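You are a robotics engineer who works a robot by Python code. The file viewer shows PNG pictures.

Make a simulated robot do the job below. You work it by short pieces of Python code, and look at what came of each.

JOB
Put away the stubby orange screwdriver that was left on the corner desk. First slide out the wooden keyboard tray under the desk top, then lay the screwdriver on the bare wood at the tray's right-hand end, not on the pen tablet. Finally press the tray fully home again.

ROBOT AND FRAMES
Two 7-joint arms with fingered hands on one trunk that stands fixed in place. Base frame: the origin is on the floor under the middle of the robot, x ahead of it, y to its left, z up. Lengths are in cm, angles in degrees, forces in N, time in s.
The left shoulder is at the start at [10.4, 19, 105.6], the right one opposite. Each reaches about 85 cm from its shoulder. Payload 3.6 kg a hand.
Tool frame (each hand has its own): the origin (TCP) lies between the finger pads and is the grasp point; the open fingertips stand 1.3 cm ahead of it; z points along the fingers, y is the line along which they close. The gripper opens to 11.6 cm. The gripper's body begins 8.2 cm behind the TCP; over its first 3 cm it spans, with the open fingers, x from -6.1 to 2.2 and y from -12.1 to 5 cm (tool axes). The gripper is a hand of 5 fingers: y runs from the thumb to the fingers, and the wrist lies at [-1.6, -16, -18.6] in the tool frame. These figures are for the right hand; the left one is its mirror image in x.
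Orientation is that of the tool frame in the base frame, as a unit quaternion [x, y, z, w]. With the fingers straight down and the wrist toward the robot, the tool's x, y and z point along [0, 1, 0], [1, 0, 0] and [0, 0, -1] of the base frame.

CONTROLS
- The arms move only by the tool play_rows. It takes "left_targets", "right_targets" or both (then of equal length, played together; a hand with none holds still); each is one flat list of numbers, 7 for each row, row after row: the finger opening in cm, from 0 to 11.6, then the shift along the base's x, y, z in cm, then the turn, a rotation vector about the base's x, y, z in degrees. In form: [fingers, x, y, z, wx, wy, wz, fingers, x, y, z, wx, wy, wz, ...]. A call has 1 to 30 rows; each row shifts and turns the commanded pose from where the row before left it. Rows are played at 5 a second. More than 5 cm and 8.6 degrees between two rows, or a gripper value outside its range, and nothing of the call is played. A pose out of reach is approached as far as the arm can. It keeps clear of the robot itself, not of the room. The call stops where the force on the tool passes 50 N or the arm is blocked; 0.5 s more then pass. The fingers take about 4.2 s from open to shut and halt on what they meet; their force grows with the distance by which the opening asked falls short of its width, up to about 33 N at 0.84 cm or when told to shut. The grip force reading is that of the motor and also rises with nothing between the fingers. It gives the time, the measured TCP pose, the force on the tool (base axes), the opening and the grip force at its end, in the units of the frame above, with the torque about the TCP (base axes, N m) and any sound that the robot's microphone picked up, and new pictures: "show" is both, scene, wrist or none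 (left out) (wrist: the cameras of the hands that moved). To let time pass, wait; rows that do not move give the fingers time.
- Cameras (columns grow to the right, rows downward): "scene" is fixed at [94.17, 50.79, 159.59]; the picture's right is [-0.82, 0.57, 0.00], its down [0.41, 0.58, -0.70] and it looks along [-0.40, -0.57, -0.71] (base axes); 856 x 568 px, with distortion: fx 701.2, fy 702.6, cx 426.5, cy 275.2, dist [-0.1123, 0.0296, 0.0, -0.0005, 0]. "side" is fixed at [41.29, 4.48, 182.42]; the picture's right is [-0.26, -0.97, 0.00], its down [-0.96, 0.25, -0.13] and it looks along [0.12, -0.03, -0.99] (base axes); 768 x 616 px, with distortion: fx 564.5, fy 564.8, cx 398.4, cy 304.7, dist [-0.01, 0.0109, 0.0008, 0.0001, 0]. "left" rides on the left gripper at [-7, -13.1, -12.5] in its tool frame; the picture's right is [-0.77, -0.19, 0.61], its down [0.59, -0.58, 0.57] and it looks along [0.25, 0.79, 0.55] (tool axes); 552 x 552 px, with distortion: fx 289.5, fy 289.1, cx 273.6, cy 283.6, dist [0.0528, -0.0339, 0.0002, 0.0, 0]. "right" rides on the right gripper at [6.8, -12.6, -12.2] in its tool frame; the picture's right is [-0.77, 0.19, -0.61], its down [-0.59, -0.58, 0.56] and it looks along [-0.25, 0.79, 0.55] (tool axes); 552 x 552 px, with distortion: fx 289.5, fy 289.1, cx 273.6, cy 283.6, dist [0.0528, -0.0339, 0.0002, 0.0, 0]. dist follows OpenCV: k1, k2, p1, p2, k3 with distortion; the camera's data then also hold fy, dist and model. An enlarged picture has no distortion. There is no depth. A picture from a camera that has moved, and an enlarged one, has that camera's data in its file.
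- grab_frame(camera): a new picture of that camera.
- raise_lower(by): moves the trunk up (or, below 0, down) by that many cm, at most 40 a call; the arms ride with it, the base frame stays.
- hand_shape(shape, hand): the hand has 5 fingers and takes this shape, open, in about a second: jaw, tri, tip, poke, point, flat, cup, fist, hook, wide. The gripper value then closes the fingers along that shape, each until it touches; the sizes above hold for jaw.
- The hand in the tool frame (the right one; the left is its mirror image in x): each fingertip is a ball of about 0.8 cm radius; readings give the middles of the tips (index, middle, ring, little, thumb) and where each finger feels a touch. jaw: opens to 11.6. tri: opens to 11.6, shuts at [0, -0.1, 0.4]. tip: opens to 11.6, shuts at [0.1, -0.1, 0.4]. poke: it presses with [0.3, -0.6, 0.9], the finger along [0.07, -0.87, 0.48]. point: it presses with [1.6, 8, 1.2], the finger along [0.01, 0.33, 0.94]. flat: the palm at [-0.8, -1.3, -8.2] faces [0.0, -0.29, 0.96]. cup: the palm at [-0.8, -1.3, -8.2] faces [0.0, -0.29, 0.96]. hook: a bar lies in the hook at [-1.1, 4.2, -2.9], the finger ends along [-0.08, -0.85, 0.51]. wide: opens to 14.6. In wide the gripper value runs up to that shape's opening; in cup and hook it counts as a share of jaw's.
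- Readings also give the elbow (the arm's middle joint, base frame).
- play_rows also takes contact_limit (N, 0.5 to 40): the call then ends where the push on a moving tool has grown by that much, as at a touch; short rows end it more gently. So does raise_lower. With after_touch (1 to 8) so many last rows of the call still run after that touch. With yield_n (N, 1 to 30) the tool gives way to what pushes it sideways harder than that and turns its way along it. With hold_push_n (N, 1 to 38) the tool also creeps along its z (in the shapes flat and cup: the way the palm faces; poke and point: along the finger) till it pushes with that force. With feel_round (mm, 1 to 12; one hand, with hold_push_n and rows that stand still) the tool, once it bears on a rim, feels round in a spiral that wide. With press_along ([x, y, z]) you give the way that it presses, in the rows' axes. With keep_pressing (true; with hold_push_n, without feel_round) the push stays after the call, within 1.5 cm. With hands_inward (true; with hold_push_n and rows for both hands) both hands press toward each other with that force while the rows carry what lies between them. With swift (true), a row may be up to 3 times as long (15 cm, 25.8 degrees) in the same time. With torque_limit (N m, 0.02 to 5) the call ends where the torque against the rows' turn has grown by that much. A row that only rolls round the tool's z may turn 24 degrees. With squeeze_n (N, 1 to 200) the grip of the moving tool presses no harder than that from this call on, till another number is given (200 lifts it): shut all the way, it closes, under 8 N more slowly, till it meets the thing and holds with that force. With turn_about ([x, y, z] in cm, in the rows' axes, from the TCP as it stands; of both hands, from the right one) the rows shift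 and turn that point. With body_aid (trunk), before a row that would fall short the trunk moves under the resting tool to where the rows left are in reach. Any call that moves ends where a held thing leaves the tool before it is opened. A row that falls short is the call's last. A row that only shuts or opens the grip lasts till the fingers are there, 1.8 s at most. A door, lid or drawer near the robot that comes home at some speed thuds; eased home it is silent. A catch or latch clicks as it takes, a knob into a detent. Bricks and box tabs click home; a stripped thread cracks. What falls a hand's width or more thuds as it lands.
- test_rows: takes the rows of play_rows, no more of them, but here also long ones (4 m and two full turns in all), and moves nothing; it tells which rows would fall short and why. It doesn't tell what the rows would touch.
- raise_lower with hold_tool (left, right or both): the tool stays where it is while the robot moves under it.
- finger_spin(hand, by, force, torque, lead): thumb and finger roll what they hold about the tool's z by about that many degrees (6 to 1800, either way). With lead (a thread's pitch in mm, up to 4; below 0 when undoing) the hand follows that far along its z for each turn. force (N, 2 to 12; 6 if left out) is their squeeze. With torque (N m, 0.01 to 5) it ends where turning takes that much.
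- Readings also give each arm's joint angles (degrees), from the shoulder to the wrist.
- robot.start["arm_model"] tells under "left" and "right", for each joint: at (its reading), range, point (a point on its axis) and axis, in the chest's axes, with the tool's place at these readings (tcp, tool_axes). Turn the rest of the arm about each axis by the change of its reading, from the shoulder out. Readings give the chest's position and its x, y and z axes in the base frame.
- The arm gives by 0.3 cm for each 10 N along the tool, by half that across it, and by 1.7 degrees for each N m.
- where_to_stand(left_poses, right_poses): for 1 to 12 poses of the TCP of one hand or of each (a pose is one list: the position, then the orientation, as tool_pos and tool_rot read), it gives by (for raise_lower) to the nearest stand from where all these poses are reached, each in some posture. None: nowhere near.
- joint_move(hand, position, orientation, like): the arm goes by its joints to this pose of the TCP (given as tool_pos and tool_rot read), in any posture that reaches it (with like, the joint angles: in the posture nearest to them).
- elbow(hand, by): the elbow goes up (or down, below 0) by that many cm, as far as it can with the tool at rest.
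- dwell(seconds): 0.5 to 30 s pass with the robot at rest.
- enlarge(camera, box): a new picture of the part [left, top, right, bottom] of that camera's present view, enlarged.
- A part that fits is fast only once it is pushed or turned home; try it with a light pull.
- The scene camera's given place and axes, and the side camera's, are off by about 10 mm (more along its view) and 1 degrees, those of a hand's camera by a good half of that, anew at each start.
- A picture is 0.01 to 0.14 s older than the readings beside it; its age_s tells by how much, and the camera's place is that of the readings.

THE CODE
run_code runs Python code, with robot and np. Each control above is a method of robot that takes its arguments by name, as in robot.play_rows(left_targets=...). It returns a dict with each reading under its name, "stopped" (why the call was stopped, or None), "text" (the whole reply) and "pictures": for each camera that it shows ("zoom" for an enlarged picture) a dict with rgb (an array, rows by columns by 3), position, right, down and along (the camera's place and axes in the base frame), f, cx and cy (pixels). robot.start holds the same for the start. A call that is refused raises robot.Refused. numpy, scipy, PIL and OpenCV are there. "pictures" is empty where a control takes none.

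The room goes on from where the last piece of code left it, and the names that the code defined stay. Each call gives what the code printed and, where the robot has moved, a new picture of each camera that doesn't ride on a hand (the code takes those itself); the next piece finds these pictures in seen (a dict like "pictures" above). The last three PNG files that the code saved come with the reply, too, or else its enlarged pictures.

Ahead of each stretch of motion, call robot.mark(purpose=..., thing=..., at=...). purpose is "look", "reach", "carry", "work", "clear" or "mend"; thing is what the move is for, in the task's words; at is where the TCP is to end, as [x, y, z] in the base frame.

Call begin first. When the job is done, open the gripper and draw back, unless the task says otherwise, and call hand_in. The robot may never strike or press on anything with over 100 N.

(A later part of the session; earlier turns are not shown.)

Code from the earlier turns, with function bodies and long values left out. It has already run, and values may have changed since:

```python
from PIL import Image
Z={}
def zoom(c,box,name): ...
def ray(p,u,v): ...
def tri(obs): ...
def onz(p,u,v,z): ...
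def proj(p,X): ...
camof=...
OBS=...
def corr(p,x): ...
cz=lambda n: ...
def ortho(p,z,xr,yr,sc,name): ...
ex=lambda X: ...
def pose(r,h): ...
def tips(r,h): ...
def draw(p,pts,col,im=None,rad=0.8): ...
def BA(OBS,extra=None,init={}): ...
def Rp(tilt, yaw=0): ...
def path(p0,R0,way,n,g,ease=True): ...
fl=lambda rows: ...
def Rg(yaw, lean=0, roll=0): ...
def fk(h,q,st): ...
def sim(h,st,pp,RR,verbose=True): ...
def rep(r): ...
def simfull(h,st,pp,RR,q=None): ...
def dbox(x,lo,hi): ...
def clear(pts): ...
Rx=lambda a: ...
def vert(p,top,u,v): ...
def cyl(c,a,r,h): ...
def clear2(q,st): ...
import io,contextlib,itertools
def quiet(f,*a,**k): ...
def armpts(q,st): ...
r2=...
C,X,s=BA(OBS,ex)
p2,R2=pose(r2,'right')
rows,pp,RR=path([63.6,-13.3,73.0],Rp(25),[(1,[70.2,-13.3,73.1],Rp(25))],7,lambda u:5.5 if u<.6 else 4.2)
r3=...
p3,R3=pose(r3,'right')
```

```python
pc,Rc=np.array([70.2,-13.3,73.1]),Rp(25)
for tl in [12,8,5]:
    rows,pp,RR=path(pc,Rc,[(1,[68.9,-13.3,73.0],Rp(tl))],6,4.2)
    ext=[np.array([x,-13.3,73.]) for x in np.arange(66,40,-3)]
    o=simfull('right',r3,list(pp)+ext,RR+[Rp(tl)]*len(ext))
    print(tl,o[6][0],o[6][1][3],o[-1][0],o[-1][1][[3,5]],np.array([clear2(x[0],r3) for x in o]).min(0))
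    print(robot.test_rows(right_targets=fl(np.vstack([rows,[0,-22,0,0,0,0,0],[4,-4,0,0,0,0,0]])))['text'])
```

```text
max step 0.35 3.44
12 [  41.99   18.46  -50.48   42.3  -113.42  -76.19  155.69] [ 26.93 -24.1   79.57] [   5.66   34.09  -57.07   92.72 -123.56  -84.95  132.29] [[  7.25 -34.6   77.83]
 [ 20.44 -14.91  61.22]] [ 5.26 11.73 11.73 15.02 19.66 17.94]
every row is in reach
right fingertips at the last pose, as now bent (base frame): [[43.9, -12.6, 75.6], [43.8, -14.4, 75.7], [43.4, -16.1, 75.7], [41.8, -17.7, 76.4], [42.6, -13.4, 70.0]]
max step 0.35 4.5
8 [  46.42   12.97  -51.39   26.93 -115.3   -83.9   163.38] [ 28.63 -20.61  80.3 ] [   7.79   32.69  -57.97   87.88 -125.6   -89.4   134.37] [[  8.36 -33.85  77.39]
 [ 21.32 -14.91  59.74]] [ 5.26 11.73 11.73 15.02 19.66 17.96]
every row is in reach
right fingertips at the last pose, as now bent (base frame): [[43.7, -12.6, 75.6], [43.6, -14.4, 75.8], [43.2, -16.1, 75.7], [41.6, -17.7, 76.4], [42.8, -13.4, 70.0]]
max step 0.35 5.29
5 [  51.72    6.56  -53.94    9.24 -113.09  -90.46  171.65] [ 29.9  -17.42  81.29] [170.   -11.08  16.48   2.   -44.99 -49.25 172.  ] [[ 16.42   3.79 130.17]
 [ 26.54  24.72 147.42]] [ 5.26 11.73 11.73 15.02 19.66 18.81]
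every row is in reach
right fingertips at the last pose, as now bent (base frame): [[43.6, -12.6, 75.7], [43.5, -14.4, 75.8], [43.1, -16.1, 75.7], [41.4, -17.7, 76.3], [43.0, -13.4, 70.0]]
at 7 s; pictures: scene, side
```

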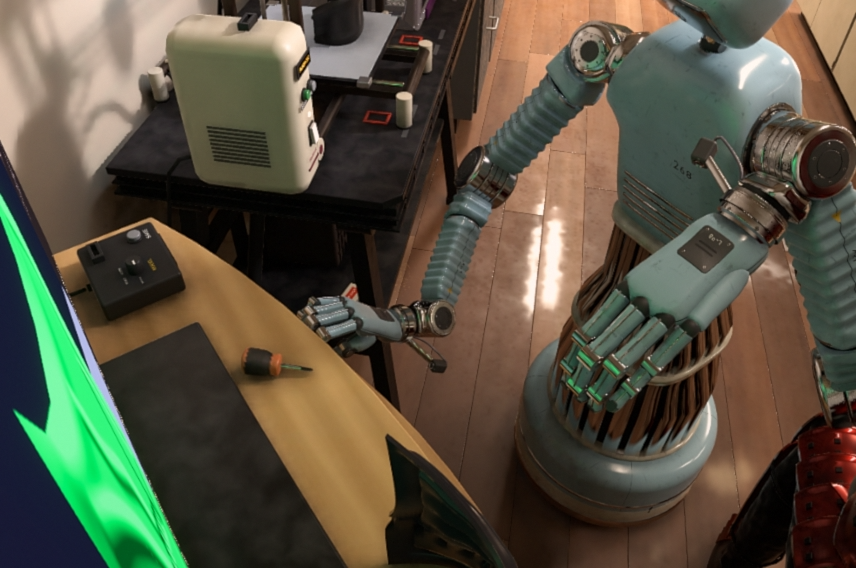

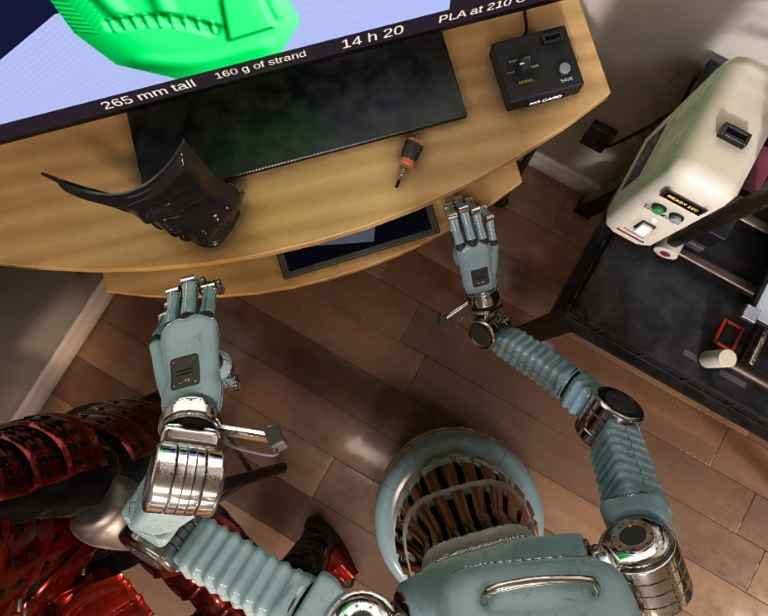

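```python
robot.mark(purpose='reach',thing='wooden keyboard tray',at=[68.8,-13.3,73.0])
rows,pp,RR=path(pc,Rc,[(1,[68.8,-13.3,73.0],Rp(10))],6,4.2)
r4=robot.play_rows(right_targets=fl(rows));rep(r4)
pc,Rc=pp[-1],RR[-1]
if r4['stopped'] is None and np.linalg.norm(r4['right_force'])<5:
    r4=robot.play_rows(right_targets=fl([[0,0,0,0,0,0,0]]*2),squeeze_n=22);rep(r4)
    print(tips(r4,'right'))
p=zoom('right',[180,220,400,440],'z26')
```

```text
max step 0.37 3.97
stopped None
t 9.1
right_tool_pos [68.67, -13.34, 73.09]
right_tool_rot [0.54, 0.542, 0.456, 0.454]
right_force [-0.2, 0.5, -0.2]
right_wrist_torque [-0.03, -0.04, -0.02]
right_grip_width 4.22
right_gripper_force 0.1
right_joint angles [43.3, 16.9, -51.2, 37.4, -114.4, -79.6, 158.5]
right_elbow [27.66, -23.17, 79.65]
left_elbow [29.88, 42.87, 99.92]
left_tool_pos [53.23, 27.23, 105.36]
chest position [6.48, 0.05, 105.56]
{"right joints allow a turn about the tool's z of": [50.0, -320.0]}
stopped None
t 10.7
right_tool_pos [68.75, -13.55, 73.21]
right_tool_rot [0.54, 0.54, 0.457, 0.456]
right_force [4.4, -1.9, 3.8]
right_wrist_torque [0.01, -0.25, -0.03]
right_grip_width 1.38
right_gripper_force 21.6
right_joint angles [43.6, 16.8, -51.1, 36.9, -114.5, -79.9, 158.8]
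right_elbow [27.77, -23.08, 79.78]
left_elbow [29.88, 42.87, 99.92]
left_tool_pos [53.23, 27.24, 105.37]
chest position [6.51, 0.01, 105.57]
{'left_mean force': [0.17, -0.04, -0.14], 'right_mean force': [0.89, -0.33, 1.58], 'right_touch': [[0.91, 1.14, 0.52], [-0.64, 1.1, 0.83], [-2.67, 1.01, -0.01], None, [-0.07, -0.97, 0.2]], "right joints allow a turn about the tool's z of": [50.0, -320.0]}
[[ 69.45 -12.69  74.7 ]
 [ 69.39 -14.37  74.69]
 [ 68.98 -16.26  74.84]
 [ 67.3  -17.9   74.77]
 [ 68.89 -13.59  71.66]]
z26 (552, 552, 3) {'position': array([54.72, -6.59, 62.73]), 'right': array([-0.57, -0.77,  0.29]), 'down': array([ 0.46, -0.59, -0.66]), 'along': array([ 0.68, -0.24,  0.69]), 'f': 732.4, 'cx': 235.1, 'cy': 160.7, 'age_s': 0.03}
at 11 s; pictures: scene, side, z26.png
```

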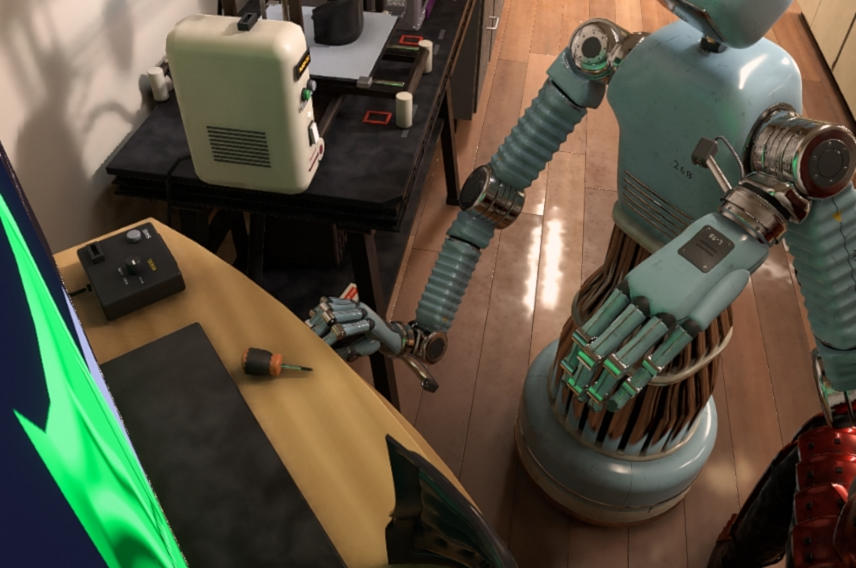

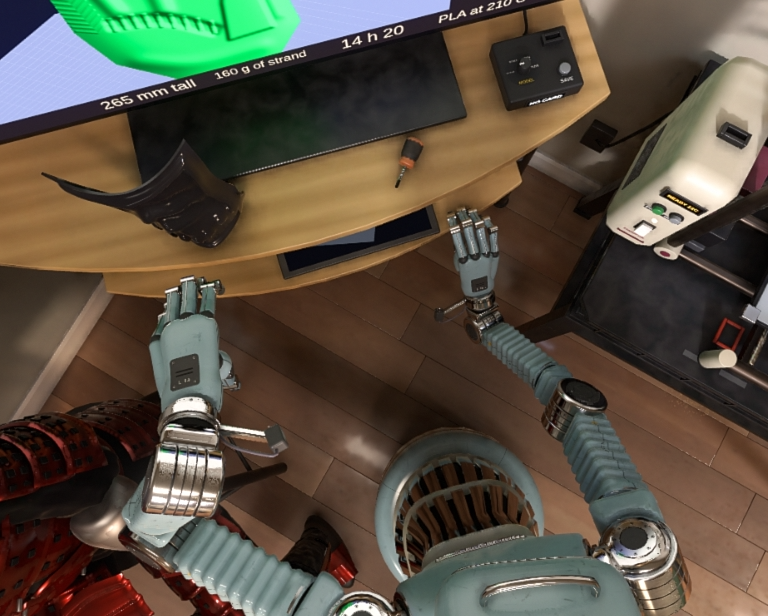

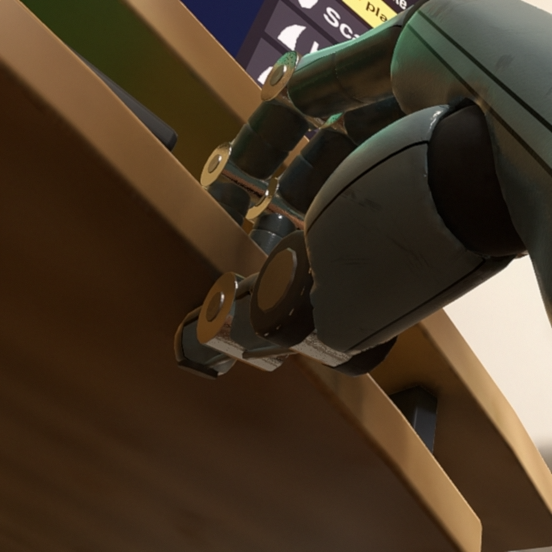

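```python
robot.mark(purpose='work',thing='wooden keyboard tray',at=[49.8,-13.3,73.0])
rows,pp,RR=path(pc,Rc,[(1,pc+[-19,0,0],Rc)],20,0)
r5=robot.play_rows(right_targets=fl(rows),contact_limit=22,show='wrist');rep(r5)
print(r5['text'][:600])
Image.fromarray(r5['pictures']['right']['rgb']).save('r.png')
l5=robot.grab_frame(camera='left')['pictures']['left'];Image.fromarray(l5['rgb']).save('l.png')
```

```text
max step 1.12 0.0
stopped None
t 19.1
right_tool_pos [49.93, -13.26, 73.2]
right_tool_rot [0.539, 0.541, 0.456, 0.457]
right_force [5.2, -0.8, 4.4]
right_wrist_torque [-0.03, -0.22, 0.0]
right_grip_width 1.35
right_gripper_force 22.6
right_joint angles [15.4, 31.0, -53.8, 83.0, -120.3, -82.3, 137.4]
right_elbow [12.7, -32.87, 77.15]
left_elbow [29.88, 42.87, 99.92]
left_tool_pos [53.22, 27.24, 105.38]
chest position [6.52, 0.0, 105.53]
{'right_touch': [[0.93, 0.96, 0.49], [-0.77, 1.11, 0.84], [-2.63, 0.95, -0.09], None, [-0.05, -1.02, 0.28]], "right joints allow a turn about the tool's z of": [100.0, -280.0]}
t: 19.1
left_tool_pos: [53.22, 27.24, 105.38]
left_tool_rot: [0.707, 0.707, -0.001, 0.0]
left_force: [-1.1, 0.2, 0.5]
left_wrist_torque: [-0.01, -0.03, -0.03]
left_grip_width: 11.61
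left_gripper_force: 0.1
left_shape: jaw
left_fingertips: [[-0.93, 6.6, 0.52], [0.98, 6.65, 0.52], [2.84, 6.64, -0.06], [4.45, 6.61, -1.99], [-0.04, -6.71, 0.38]]
left_joint angles: [60.1, 62.1, 10.4, 122.2, 60.8, -114.8, 36.6]
left_elbow: [29.88, 42.87, 99.92]
right_tool_pos: [49.93, -13.26, 73.2]
right_tool_rot: [0.539, 0.541, 0.456, 0.457]
right_force: [5.2, -0.8, 4.4]
right_wrist_torque: [-0.03, -0.22, 0.0]
righ
at 19 s; pictures: scene, side, r.png, l.png
```

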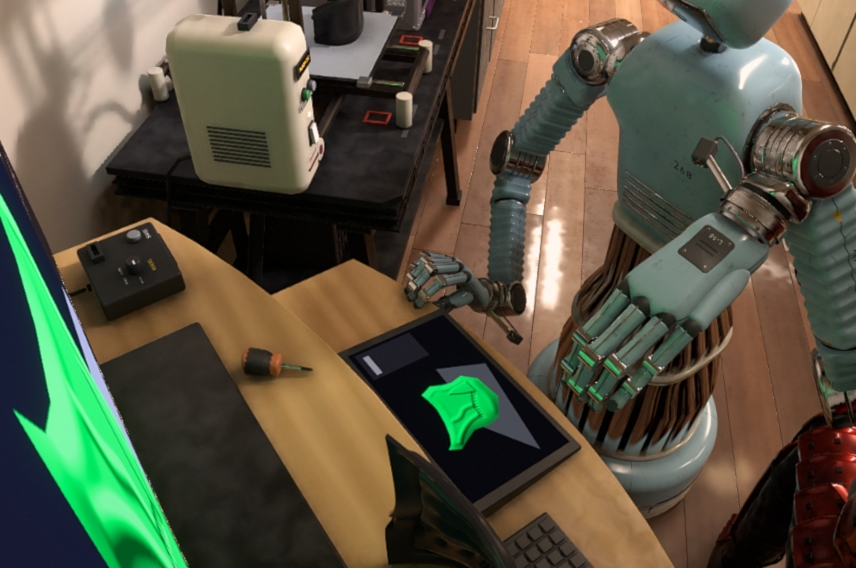

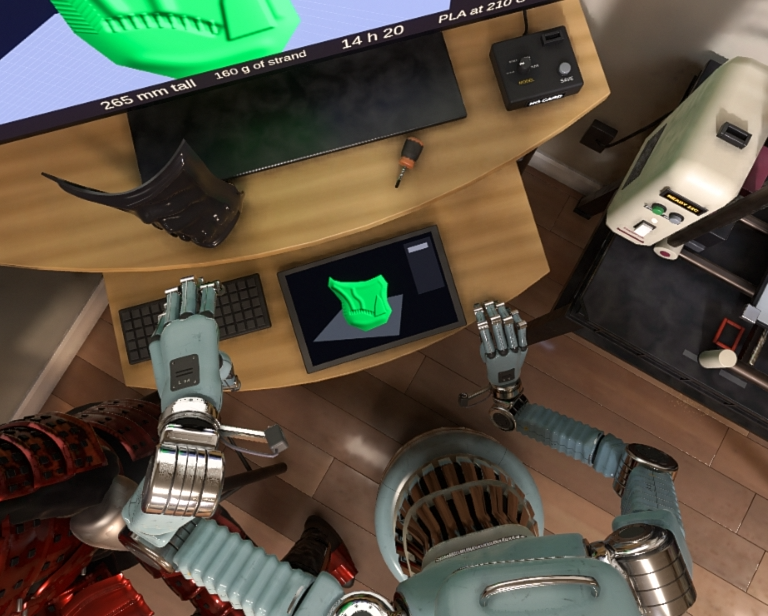

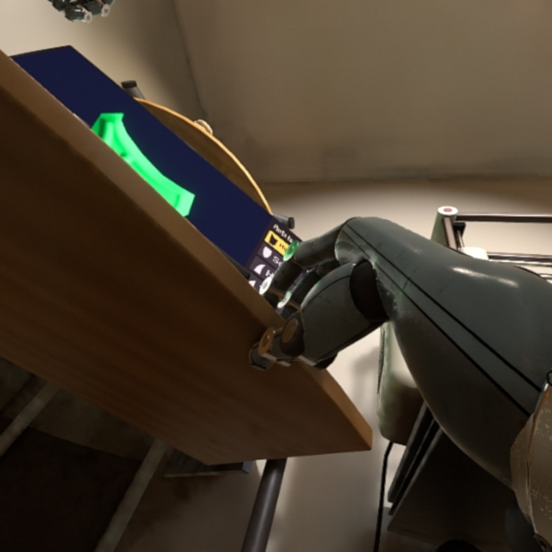

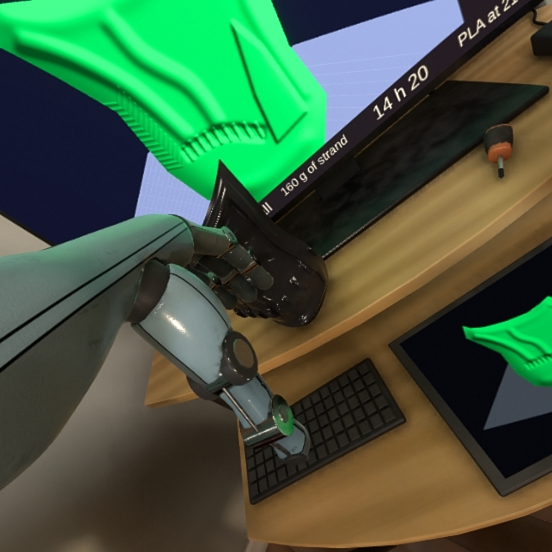

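```python
hend,e=tri([(cz('z4'),248,287),(cz('z1'),270,135),(cz('z2'),335,127),(cz('z21'),303,283)]);print(hend,e)
hw,e=tri([(cz('z4'),285,288),(cz('z1'),262,153),(cz('z2'),315,127),(cz('z21'),265,281),(cz('z3'),422,86)]);print(hw,e)
ax=X['junc']-X['tip'];print(ax/np.linalg.norm(ax),(hw-X['tip'])/np.linalg.norm(hw-X['tip']),np.linalg.norm(hend-X['junc']),np.linalg.norm(hw-X['junc']))
print('diam',130/Z['z4']['f']*((hw-Z['z4']['position'])@Z['z4']['along']))
Z['s5']=seen['scene'];camof['s5']='scene';Z['d5']=seen['side'];camof['d5']='side';Z['r5']=r5['pictures']['right'];camof['r5']='right'
print('tray corner',tri([(cz('s5'),353,259),(cz('d5'),549,269),(cz('r5'),372,432)]),'back',onz(cz('r5'),210,465,72.25))
def handpts(w):
    L=[]
    for x,dz in [(0.9,0),(-1,0),(-2.8,-.5),(-4.5,-2.2)]:
        L+=[[x,w/2+.8,.45+dz,.8],[x*1.1+.4,w/2+2.3,-.85+dz,1.0],[x*1.15+.6,w*.3+4,-4.2+dz,1.2],[x*1.1+.5,1.2,-8.5+dz*.4,1.5],[x*.9,-3,-10.5,2],[x*.7-.5,-7,-12,2.5]]
    L+=[[0,-w/2-.8,.4,.8],[.4,-w*.42-1.4,-2,1.2],[.8,-w*.3-2.2,-5,1.5],[1,-5,-9,2],[6.8,-13.3,-13,2.5],[3,-12,-14,1.5],[-1.6,-10,-14,3.6],[-1.6,-16,-18.6,5]]
    return np.array(L)
def trayedge(y,out): return np.interp(y,[-28.2,-17.7,-11,-4.5,4,14,26,34,56],[72.85,68.8,66.9,65.6,64.7,64.2,65,66,72.9])-out
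def deskedge(y): return np.interp(y,[-45.5,-35,-25,-16,-7,2,12,25],[82,77.9,74.4,72.3,70.6,69.4,69,69.3])
def hclear(p,R,w,out=18.9):
    H=handpts(w);x=p+R.apply(H[:,:3]);r=H[:,3]
    def slab(ex,z0,z1,y0): return (np.linalg.norm(np.stack([np.maximum(0,ex-x[:,0]),np.maximum(0,np.maximum(z0-x[:,2],x[:,2]-z1)),np.maximum(0,y0-x[:,1])],1),axis=1)-r).min()
    return np.array([slab(trayedge(x[:,1],out),72.2,74,-28.3),slab(66.5-out,74,75.5,-9.5),slab(deskedge(x[:,1]),81.9,84.3,-45),slab(84,84,85.3,-18.6)])
pc=np.array([49.8,-13.3,73.0]);Rc=Rp(10)
G=np.array([80.15,-7.3,86.0]);RG=Rg(52.4,12,3)
res=[]
for y1,yw1,x2,y2,z2,t2,yw2,y3,z3 in itertools.product([-14,-16],[0,10],[56,60],[-12,-17],[88,92],[50,62],[5,20],[-10],[96]):
    way=[(.1,[46.3,-13.4,73.8],Rp(11)),(.3,[48,y1,82.5],Rp(28,yw1)),(.55,[x2,y2,z2],Rp(t2,yw2)),(.82,[71,y3,z3],Rg(38,8,12)),(1,G+[-1,0.3,5.5],RG)]
    rows,pp,RR=quiet(path,pc,Rc,way,26,5.6)
    o=simfull('right',r5,pp,RR);cl=np.array([clear2(x[0],r5) for x in o]);hc=np.array([hclear(p,R,5.6) for p,R in zip(pp,RR)])
    Q=np.array([x[0] for x in o])
    res.append((cl.min() if max(x[2] for x in o)<.1 else -9,(y1,yw1,x2,y2,z2,t2,yw2),cl.min(0).round(1),hc[3:].min(0).round(1),o[-1][0].round(),o[-1][1][3].round(),Q[:,3].max().round(),abs(np.diff(Q,axis=0)).max().round()))
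res.sort(key=lambda x:-x[0])
for x in res[:15]: print(*x)
```

```text
[81.77 -8.72 86.37] [0.35 0.24 0.17 0.41]
[80.8  -7.88 86.08] [0.09 0.05 0.16 0.03 0.11]
[ 0.79 -0.61  0.12] [ 0.78 -0.61  0.11] 5.374098345639622 4.07248171779574
diam 3.6416236539581393
tray corner (array([ 54.3 , -28.28,  74.01]), array([0.08, 0.15, 0.1 ])) back [ 87.75 -28.18  72.25]
6.145666518838243 (-14, 10, 56, -17, 92, 50, 20) [ 6.4  6.9  7.   6.2 10.5  6.1] [1.9 2.4 5.8 5.6] [ 96.  46. -71.  54. 109. -42. -38.] [ 40. -30. 108.] 140.0 19.0
6.116780935398493 (-16, 0, 56, -17, 92, 50, 20) [ 7.2  6.7  7.3  6.2 10.1  6.1] [2.1 2.4 5.8 5.6] [ 95.  46. -69.  54. 107. -43. -37.] [ 40. -30. 108.] 141.0 19.0
6.055415947266253 (-14, 10, 56, -17, 88, 62, 20) [ 6.1  6.7  7.   6.1 10.3  6.1] [1.8 2.4 5.8 5.6] [ 94.  46. -66.  54. 104. -44. -37.] [ 40. -30. 107.] 141.0 18.0
6.012880343455523 (-14, 0, 56, -17, 92, 50, 20) [6.8 6.7 6.8 6.  9.9 6.1] [1.9 2.4 5.8 5.6] [ 95.  46. -68.  54. 106. -43. -37.] [ 40. -30. 108.] 141.0 18.0
5.82580478646832 (-16, 10, 56, -17, 92, 62, 20) [ 5.8  7.9  7.5  6.4 11.4  6. ] [2.1 2.4 5.8 5.6] [ 93.  45. -64.  53. 102. -45. -36.] [ 40. -30. 107.] 144.0 20.0
5.7535753141602015 (-16, 10, 60, -17, 92, 62, 20) [ 5.8  6.7  7.2  5.9 10.1  6. ] [2.1 2.4 5.8 5.6] [ 95.  46. -67.  54. 105. -44. -37.] [ 40. -30. 107.] 140.0 21.0
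5.74206865614124 (-16, 10, 56, -17, 92, 50, 20) [ 5.7  7.   7.5  6.3 10.6  6.2] [2.1 2.4 5.8 5.6] [ 96.  47. -72.  54. 109. -42. -38.] [ 40. -30. 108.] 140.0 19.0
5.634250517691272 (-16, 0, 56, -17, 88, 62, 20) [6.5 6.7 7.  5.6 9.7 6. ] [2.  2.4 5.8 5.6] [ 93.  45. -63.  53. 102. -46. -36.] [ 40. -30. 107.] 142.0 18.0
5.559843448722364 (-14, 0, 56, -17, 88, 62, 20) [6.6 6.5 6.8 5.6 9.5 6. ] [1.8 2.4 5.8 5.6] [ 93.  45. -62.  53. 101. -46. -36.] [ 40. -30. 106.] 142.0 19.0
5.385079702478735 (-16, 10, 56, -17, 88, 62, 20) [ 5.4  6.8  7.5  6.1 10.4  6.1] [2.  2.4 5.8 5.6] [ 95.  46. -67.  54. 105. -44. -37.] [ 40. -30. 107.] 140.0 18.0
5.282212917939324 (-14, 10, 60, -17, 92, 62, 20) [6.5 6.4 6.6 5.3 9.9 6. ] [1.9 2.4 5.8 5.6] [ 94.  46. -66.  54. 104. -44. -37.] [ 40. -30. 107.] 140.0 21.0
4.948574823119318 (-16, 0, 56, -17, 88, 50, 20) [5.  5.6 6.4 4.9 9.4 6.2] [2.  2.4 5.8 5.6] [ 97.  47. -73.  54. 110. -42. -38.] [ 40. -30. 108.] 137.0 20.0
4.854596547374526 (-14, 0, 56, -17, 88, 50, 20) [5.  5.5 6.3 4.9 9.3 6.2] [1.9 2.4 5.8 5.6] [ 97.  47. -72.  54. 110. -42. -38.] [ 40. -30. 108.] 137.0 20.0
4.724340254332426 (-14, 0, 60, -17, 92, 62, 20) [6.  6.2 6.  4.7 9.1 6. ] [1.8 2.4 5.8 5.6] [ 92.  45. -61.  53.  99. -47. -36.] [ 40. -30. 106.] 142.0 23.0
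4.669041948205154 (-16, 0, 60, -17, 92, 62, 20) [6.7 6.2 6.3 4.7 9.2 6. ] [2.1 2.4 5.8 5.6] [ 93.  45. -62.  53. 101. -46. -36.] [ 40. -30. 106.] 142.0 22.0
at 19 s; pictures: none, as the robot has not moved
```

```python
print('monitor text',tri([(cz('side'),372,37),(cz('r1'),213,187),(cz('left'),401,93),(cz('right'),210,113)]))
def clear2(q,st):
    x=armpts(q,st)
    return np.array([dbox(x,[0,0,0],[100,60,82.3]),dbox(x,[23,3,82],[27,6,89]),dbox(x,[23,3,82],[50,6,87.5]),dbox(x,[23,4,89],[42,30,92]),dbox(x,[18,10,89],[46,40,93.5]),dbox(x,[-5,14.3,82],[11,38,140])])
PG=G+[-1,0.3,5.5]
way=[(.1,[46.3,-13.4,73.6],Rp(11)),(.3,[47.8,-15,82.5],Rp(27,5)),(.55,[57,-17,91],Rp(52,20)),(.82,[71,-10.5,95],Rg(39,8,13)),(1,PG,RG)]
rows,pp,RR=path(pc,Rc,way,28,5.8)
o=simfull('right',r5,pp,RR);cl=np.array([clear2(x[0],r5) for x in o]);hc=np.array([hclear(p,R,5.8) for p,R in zip(pp,RR)])
print(cl.min(0),hc.min(0),hc[:,0].round(1))
rows=np.vstack([[4,0,0,0,0,0,0],rows])
t=robot.test_rows(right_targets=fl(rows))['text'];print(t)
if t.startswith('every') and cl.min()>3 and hc.min()>.5:
    robot.mark(purpose='clear',thing='wooden keyboard tray',at=list(pc))
    r6=robot.play_rows(right_targets=fl(rows[:1]))
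    print(r6['right_grip_width'],r6['stopped'])
    if r6['right_grip_width']>2.5:
        robot.mark(purpose='reach',thing='stubby orange screwdriver',at=list(G))
        r6=robot.play_rows(right_targets=fl(rows[1:]),show='wrist');rep(r6)
        pc,Rc=pp[-1],RR[-1]
        Image.fromarray(r6['pictures']['right']['rgb']).save('r.png')
        zoom('right',[100,220,340,460],'z28');camof['z28']='right'
        zoom('scene',[180,250,400,420],'z29');camof['z29']='scene'
```

```text
monitor text (array([97.7 , -5.08, 94.23]), array([0.12, 0.23, 0.12, 0.16]))
max step 2.61 5.06
[6.35 6.32 6.93 5.74 9.85 5.17] [1.77 2.29 5.82 5.6 ] [ 1.8  1.8  1.8  2.   2.5  2.3  2.   2.1  3.3  4.9  6.2  7.7  9.2 10.7
 12.2 13.4 14.4 15.4 16.4 17.3 18.1 18.7 19.  18.9 18.5 17.7 16.9 16.4
 16.1]
every row is in reach
right fingertips at the last pose, as now bent (base frame): [[79.4, -5.4, 91.0], [80.9, -6.5, 91.4], [82.1, -7.6, 92.3], [82.9, -8.6, 94.2], [78.2, -8.4, 91.1]]
4.04 None
stopped None
t 26.9
right_tool_pos [79.09, -7.07, 91.5]
right_tool_rot [0.323, 0.94, -0.009, 0.106]
right_force [0.7, -0.5, 0.6]
right_wrist_torque [-0.02, -0.03, 0.02]
right_grip_width 5.73
right_gripper_force 0.0
right_joint angles [97.6, 47.3, -74.6, 53.9, 112.1, -41.1, -38.3]
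right_elbow [39.9, -29.89, 108.23]
left_elbow [29.88, 42.87, 99.92]
left_tool_pos [53.23, 27.24, 105.38]
chest position [6.53, 0.01, 105.53]
{"right joints allow a turn about the tool's z of": [0.0, -10.0]}
z28 (552, 552, 3) {'position': array([ 63.75, -11.95, 101.46]), 'right': array([ 0.59, -0.26,  0.77]), 'down': array([ 0.21, -0.86, -0.46]), 'along': array([ 0.78,  0.43, -0.45]), 'f': 673.5, 'cx': 397.9, 'cy': 147.5, 'age_s': 0.039}
z29 (569, 856, 3) {'position': array([ 94.17,  50.79, 159.59]), 'right': array([-0.82,  0.57,  0.  ]), 'down': array([ 0.41,  0.58, -0.7 ]), 'along': array([-0.4 , -0.57, -0.71]), 'f': 2309.0, 'cx': 884.8, 'cy': 83.7, 'age_s': 0.094}
at 27 s; pictures: scene, side, r.png, z28.png, z29.png
```

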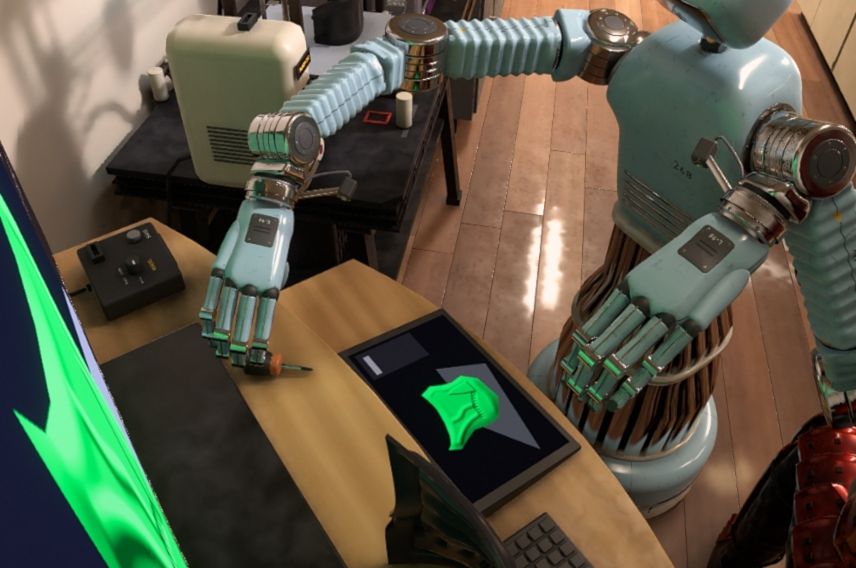

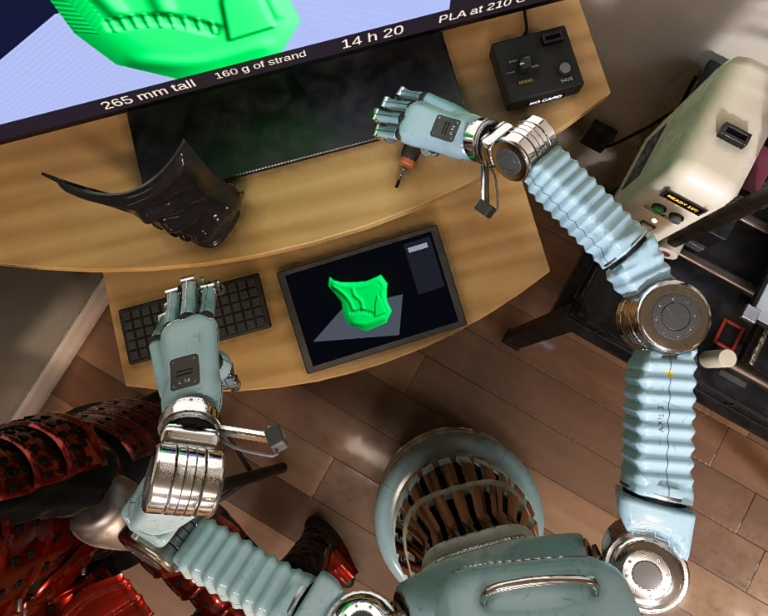

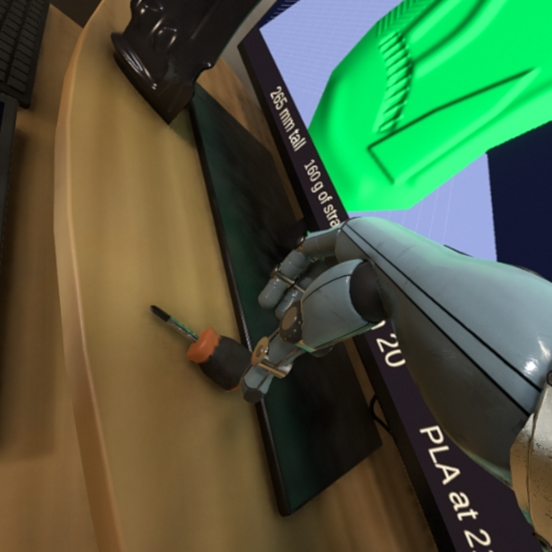

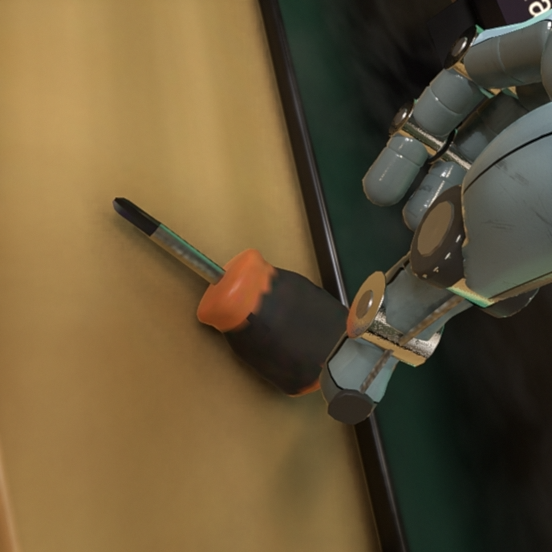

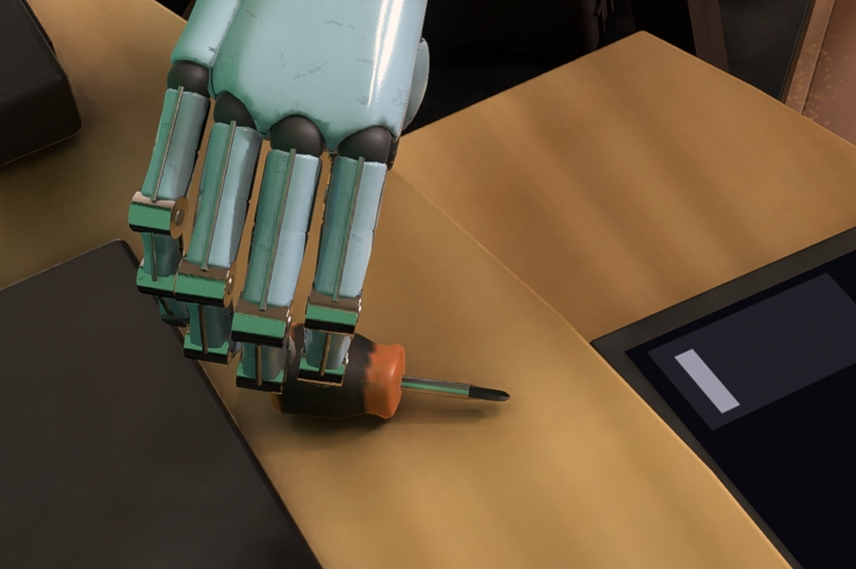

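```python
print(proj(cz('z28'),[X['tip'],X['blk'],X['junc'],hw]))
Z['r6']=r6['pictures']['right'];camof['r6']='right'
OBS['tip']+=[('z28',115,201)];OBS['blk']+=[('z28',154,230)];OBS['junc']+=[('z28',221,278)];OBS['mat']+=[('r6',288,513)]
OBS['trayO']=[('z29',642,30),('d5',549,269),('r5',372,432)]
OBS['txt']=[('side',372,37),('r1',213,187),('left',401,93),('right',210,113)]
C,X,s=BA(OBS,ex)
print(s.cost,C)
for k in ['tip','blk','junc','mat','deskR','deskRb','tabR','trayR','trayRb','trayO']: print(k,X[k],tri([(cz(n),u,v) for n,u,v in OBS[k]])[1])
hw,e=tri([(cz('z4'),285,288),(cz('z1'),262,153),(cz('z2'),315,127),(cz('z21'),265,281),(cz('z3'),422,86)]);print(hw,e)
ax=(hw-X['tip']);ax/=np.linalg.norm(ax);print(ax,X['junc']+3.2*ax)
print(r6['right_fingertips'])
for yaw,px,py in [(52.4,62,-18),(42,62,-18),(35,62,-18.5),(25,62,-19),(35,64,-18.5)]:
    L=np.array([px,py,75.7]);RL=Rg(yaw,12,3)
    a,pa,Ra=quiet(path,pc,Rc,[(1,G,RG)],6,5.6)
    b,pb,Rb=quiet(path,G,RG,[(.2,G+[-1.5,-.3,4],RG),(.6,[px+2,py+2.5,88.5],Rg(yaw+3,12,3)),(1,L,RL)],18,0)
    o=simfull('right',r6,list(pa)+list(pb),Ra+Rb);cl=np.array([clear2(x[0],r6) for x in o]);hc=np.array([hclear(p,R,5.6) for p,R in zip(pb,Rb)])
    print(yaw,px,py,cl.min(0),hc[-8:].min(0),o[6][0].round(),o[-1][0].round(),o[-1][1][[3,5]].round(),robot.test_rows(right_targets=fl(np.vstack([a,b])))['text'][:30])
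```

```text
[[113.71 201.48]
 [154.6  231.47]
 [219.09 278.99]
 [309.   347.04]]
47.302859875441484 {'scene': array([ 0.25,  0.28,  0.33, -0.01, -0.02, -1.1 ]), 'side': array([-0.07,  0.11, -0.  ,  0.17, -0.56,  0.09]), 'left': array([ 0.39, -0.07, -0.3 ,  0.16,  0.14, -0.17]), 'right': array([ 0.21, -0.02, -1.75, -0.38,  0.07, -0.18])}
tip [74.33 -2.77 85.11] [0.07 0.03 0.02 0.14 0.08 0.02]
blk [75.54 -3.72 85.3 ] [0.05 0.04 0.05 0.05 0.04 0.05]
junc [77.67 -5.34 85.61] [0.01 0.06 0.1  0.02 0.04 0.01]
mat [ 84.04 -18.52  85.37] [0.16 0.06 0.17 0.26 0.15 0.14]
deskR [ 82.02 -45.5   84.34] [0.04 0.09 0.27 0.16]
deskRb [ 81.79 -45.57  81.9 ] [0.2  0.23 0.05]
tabR [67.02 -9.46 74.88] [0.15 0.06 0.09 0.07]
trayR [ 72.85 -28.11  73.92] [0.07 0.09 0.12 0.07]
trayRb [ 72.88 -28.22  72.24] [0.08 0.07 0.01 0.15]
trayO [ 54.3  -28.3   73.94] [0.07 0.13 0.08]
[80.83 -7.86 86.06] [0.09 0.06 0.16 0.03 0.09]
[ 0.78 -0.61  0.11] [80.17 -7.3  85.97]
[[0.91, 3.67, 0.46], [-0.96, 3.65, 0.38], [-2.66, 3.83, -0.04], [-4.45, 3.98, -1.64], [-0.03, -3.78, 0.4]]
52.4 62 -18 [ 6.04 11.21 12.62  8.31  7.02  3.66] [ 0.32  2.69  3.22 14.75] [ 92.  43. -73.  48. 113. -38. -45.] [ 78.  78. -87. 101.  94. -11. -22.] [[ 29. -45. 107.]
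 [ 50. -30.  93.]] every row is in reach
right fi
42 62 -18 [ 6.06 10.35 11.83  7.44  7.04  4.69] [ 0.32  3.1   3.24 14.52] [ 92.  43. -73.  48. 113. -38. -45.] [ 74.  78. -82. 107.  43. -19.  34.] [[ 28. -45. 106.]
 [ 48. -28.  93.]] every row is in reach
right fi
35 62 -18.5 [ 6.03 10.37 11.87  7.47  7.41  4.92] [ 0.32  3.94  3.43 14.51] [ 92.  43. -73.  48. 113. -38. -45.] [ 74.  78. -83. 110.  30. -26.  51.] [[ 28. -45. 106.]
 [ 47. -26.  93.]] every row is in reach
right fi
25 62 -19 [ 6.42 10.8  12.29  7.9   8.33  4.94] [ 0.32  5.05  3.81 14.61] [ 92.  43. -73.  48. 113. -38. -45.] [ 77.  77. -86. 114.  21. -38.  67.] [[ 29. -44. 106.]
 [ 46. -24.  93.]] every row is in reach
right fi
35 64 -18.5 [ 6.36 10.35 11.81  7.44  7.29  4.8 ] [ 0.32  3.94  1.43 12.52] [ 92.  43. -73.  48. 113. -38. -45.] [ 76.  76. -83. 106.  34. -24.  47.] [[ 29. -44. 105.]
 [ 49. -26.  93.]] every row is in reach
right fi
at 27 s; pictures: scene, side
```

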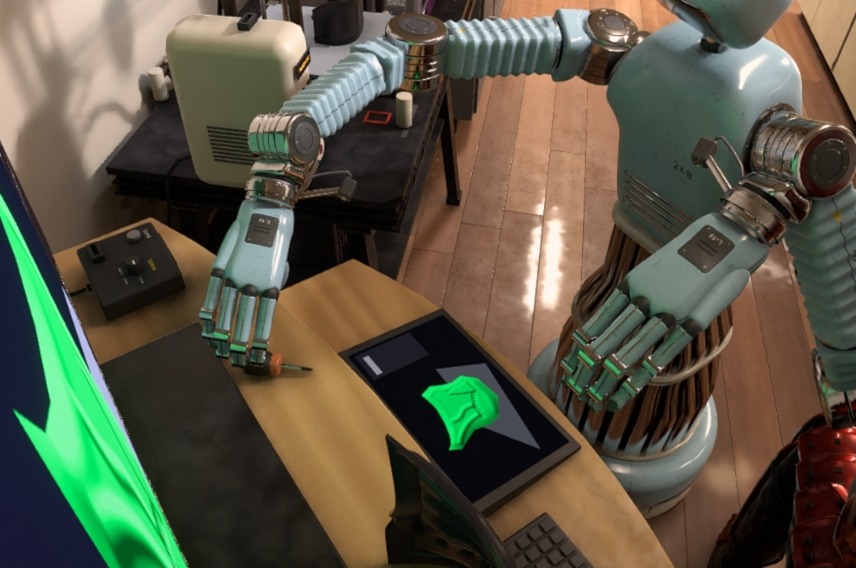

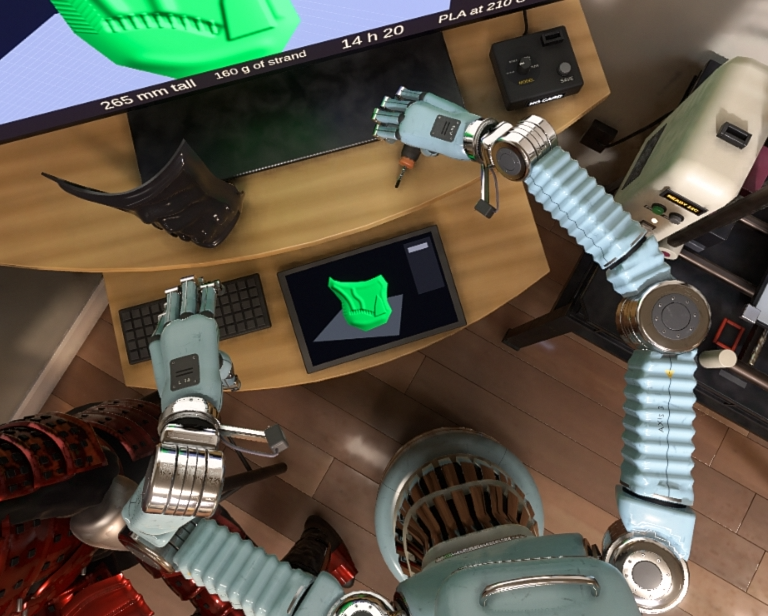

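```python
G=np.array([80.25,-7.3,85.9])
robot.mark(purpose='reach',thing='stubby orange screwdriver',at=list(G))
rows,pp,RR=path(pc,Rc,[(1,G,RG)],7,5.4)
r7=robot.play_rows(right_targets=fl(rows));rep(r7)
pc,Rc=pp[-1],RR[-1]
if r7['stopped'] is None and np.linalg.norm(r7['right_force'])<4:
    r7=robot.play_rows(right_targets=fl([[0,0,0,0,0,0,0]]*2),squeeze_n=12);rep(r7)
    print(tips(r7,'right'))
zoom('right',[150,210,370,430],'z30');camof['z30']='right'
zoom('scene',[180,280,360,420],'z31');camof['z31']='scene'
```

```text
max step 1.46 0.0
stopped None
t 28.7
right_tool_pos [80.34, -7.27, 86.38]
right_tool_rot [0.323, 0.94, -0.005, 0.11]
right_force [-4.2, -1.0, 5.9]
right_wrist_torque [0.1, -0.19, 0.05]
right_grip_width 5.34
right_gripper_force 0.0
right_joint angles [91.9, 42.6, -71.2, 47.5, 112.5, -38.9, -45.5]
right_elbow [40.43, -28.49, 105.07]
left_elbow [29.88, 42.87, 99.92]
left_tool_pos [53.14, 27.27, 105.55]
chest position [6.32, -0.05, 105.55]
{'right_touch': [None, [-1.45, 3.67, 0.99], None, None, None], "right joints allow a turn about the tool's z of": [0.0, 0.0]}
z30 (552, 552, 3) {'position': array([ 64.85, -12.15,  96.05]), 'right': array([ 0.58, -0.27,  0.77]), 'down': array([ 0.22, -0.86, -0.47]), 'along': array([ 0.79,  0.44, -0.44]), 'f': 731.9, 'cx': 309.7, 'cy': 185.6, 'age_s': 0.038}
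z31 (569, 856, 3) {'position': array([ 94.17,  50.79, 159.59]), 'right': array([-0.82,  0.57,  0.  ]), 'down': array([ 0.41,  0.58, -0.7 ]), 'along': array([-0.4 , -0.57, -0.71]), 'f': 2799.8, 'cx': 1061.9, 'cy': -19.3, 'age_s': 0.093}
at 29 s; pictures: scene, side, z30.png, z31.png
```

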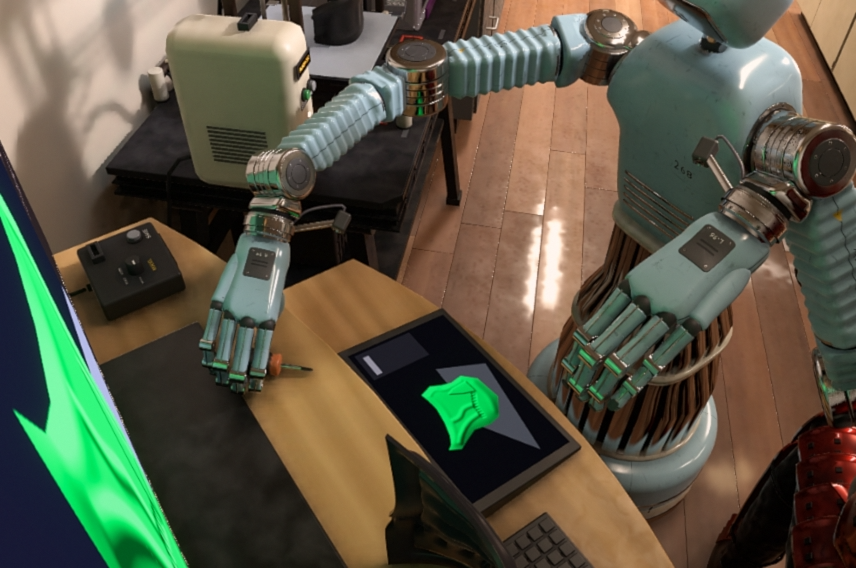

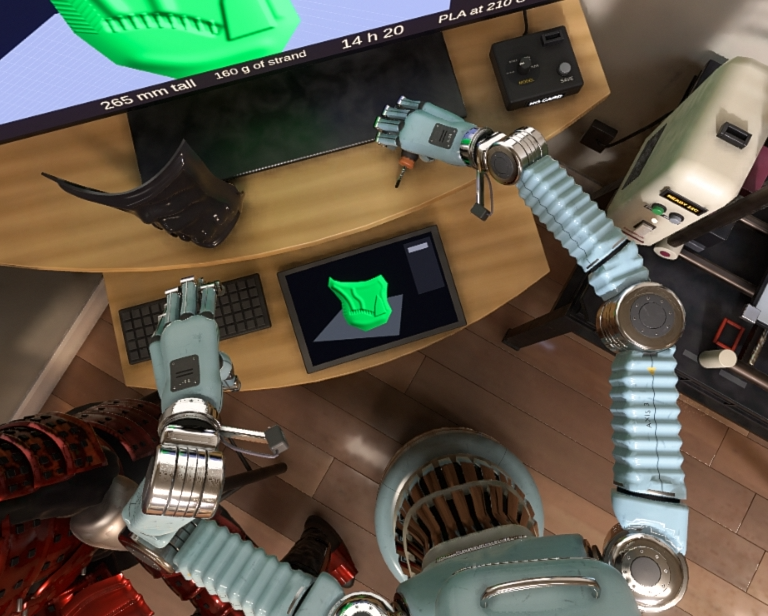

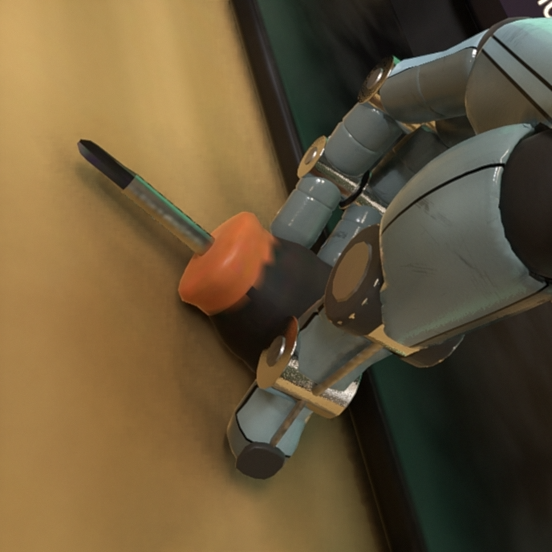

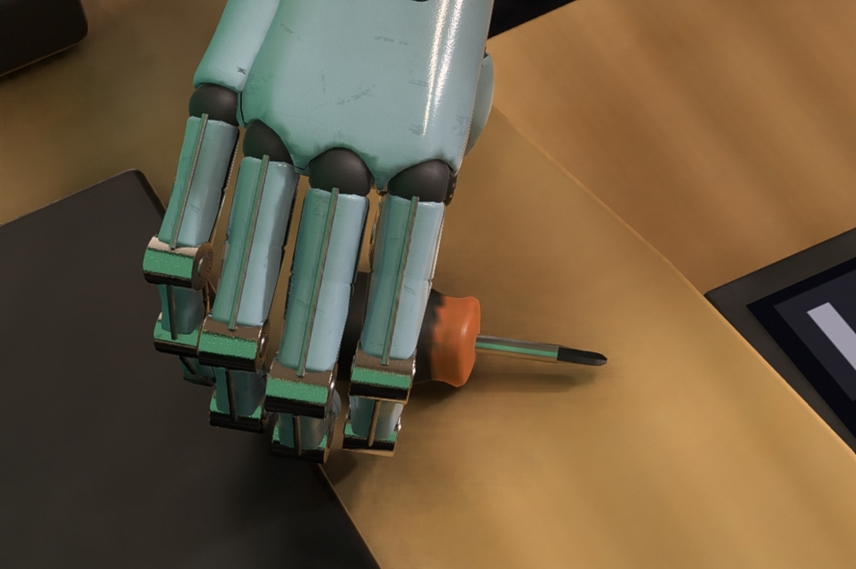

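```python
d=np.array([-.25,.05,.05])
robot.mark(purpose='reach',thing='stubby orange screwdriver',at=list(pc+d))
r8=robot.play_rows(right_targets=fl([[4.6,*d,0,0,0],[0,0,0,0,0,0,0],[0,0,0,0,0,0,0]]),squeeze_n=12);rep(r8)
pc=pc+d
print(r8['right_fingertips'],tips(r8,'right'))
zoom('right',[150,210,370,430],'z32');camof['z32']='right'
zoom('scene',[180,280,360,420],'z33');camof['z33']='scene'
zoom('left',[450,90,552,192],'z34');camof['z34']='left'
```

```text
stopped None
t 30.0
right_tool_pos [79.98, -7.41, 86.06]
right_tool_rot [0.324, 0.94, -0.009, 0.108]
right_force [-0.6, -0.3, -0.2]
right_wrist_torque [0.04, -0.04, 0.01]
right_grip_width 2.83
right_gripper_force 11.8
right_joint angles [91.9, 43.2, -71.8, 48.8, 111.8, -38.7, -44.1]
right_elbow [40.22, -28.94, 105.65]
left_elbow [29.75, 42.84, 99.9]
left_tool_pos [53.18, 27.32, 105.55]
chest position [6.61, -0.01, 105.52]
{'left_mean force': [-0.01, -0.4, -0.12], 'right_mean force': [0.16, 0.23, 0.24], 'right_touch': [[0.85, 1.93, 0.43], [-0.87, 1.85, 0.49], None, None, [0.22, -1.3, -0.95]], "right joints allow a turn about the tool's z of": [0.0, -10.0]}
[[0.92, 2.39, 0.47], [-0.89, 2.54, 0.47], [-2.63, 1.75, -0.02], [-4.38, 2.03, -1.55], [-0.02, -2.26, 0.39]] [[80.83 -5.   85.54]
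 [82.31 -5.98 85.92]
 [83.06 -7.62 86.72]
 [84.27 -8.33 88.6 ]
 [78.69 -9.24 85.56]]
z32 (552, 552, 3) {'position': array([ 64.8 , -12.2 ,  95.91]), 'right': array([ 0.58, -0.27,  0.77]), 'down': array([ 0.21, -0.86, -0.46]), 'along': array([ 0.78,  0.43, -0.45]), 'f': 731.9, 'cx': 309.7, 'cy': 185.6, 'age_s': 0.037}
z33 (569, 856, 3) {'position': array([ 94.17,  50.79, 159.59]), 'right': array([-0.82,  0.57,  0.  ]), 'down': array([ 0.41,  0.58, -0.7 ]), 'along': array([-0.4 , -0.57, -0.71]), 'f': 2799.8, 'cx': 1061.9, 'cy': -19.3, 'age_s': 0.125}
z34 (552, 552, 3) {'position': array([ 40.09,  20.34, 118.13]), 'right': array([-0.19, -0.77, -0.61]), 'down': array([-0.58,  0.59, -0.57]), 'along': array([ 0.79,  0.25, -0.55]), 'f': 1552.3, 'cx': -927.1, 'cy': 1032.3, 'age_s': 0.049}
at 30 s; pictures: scene, side, z32.png, z33.png, z34.png
```

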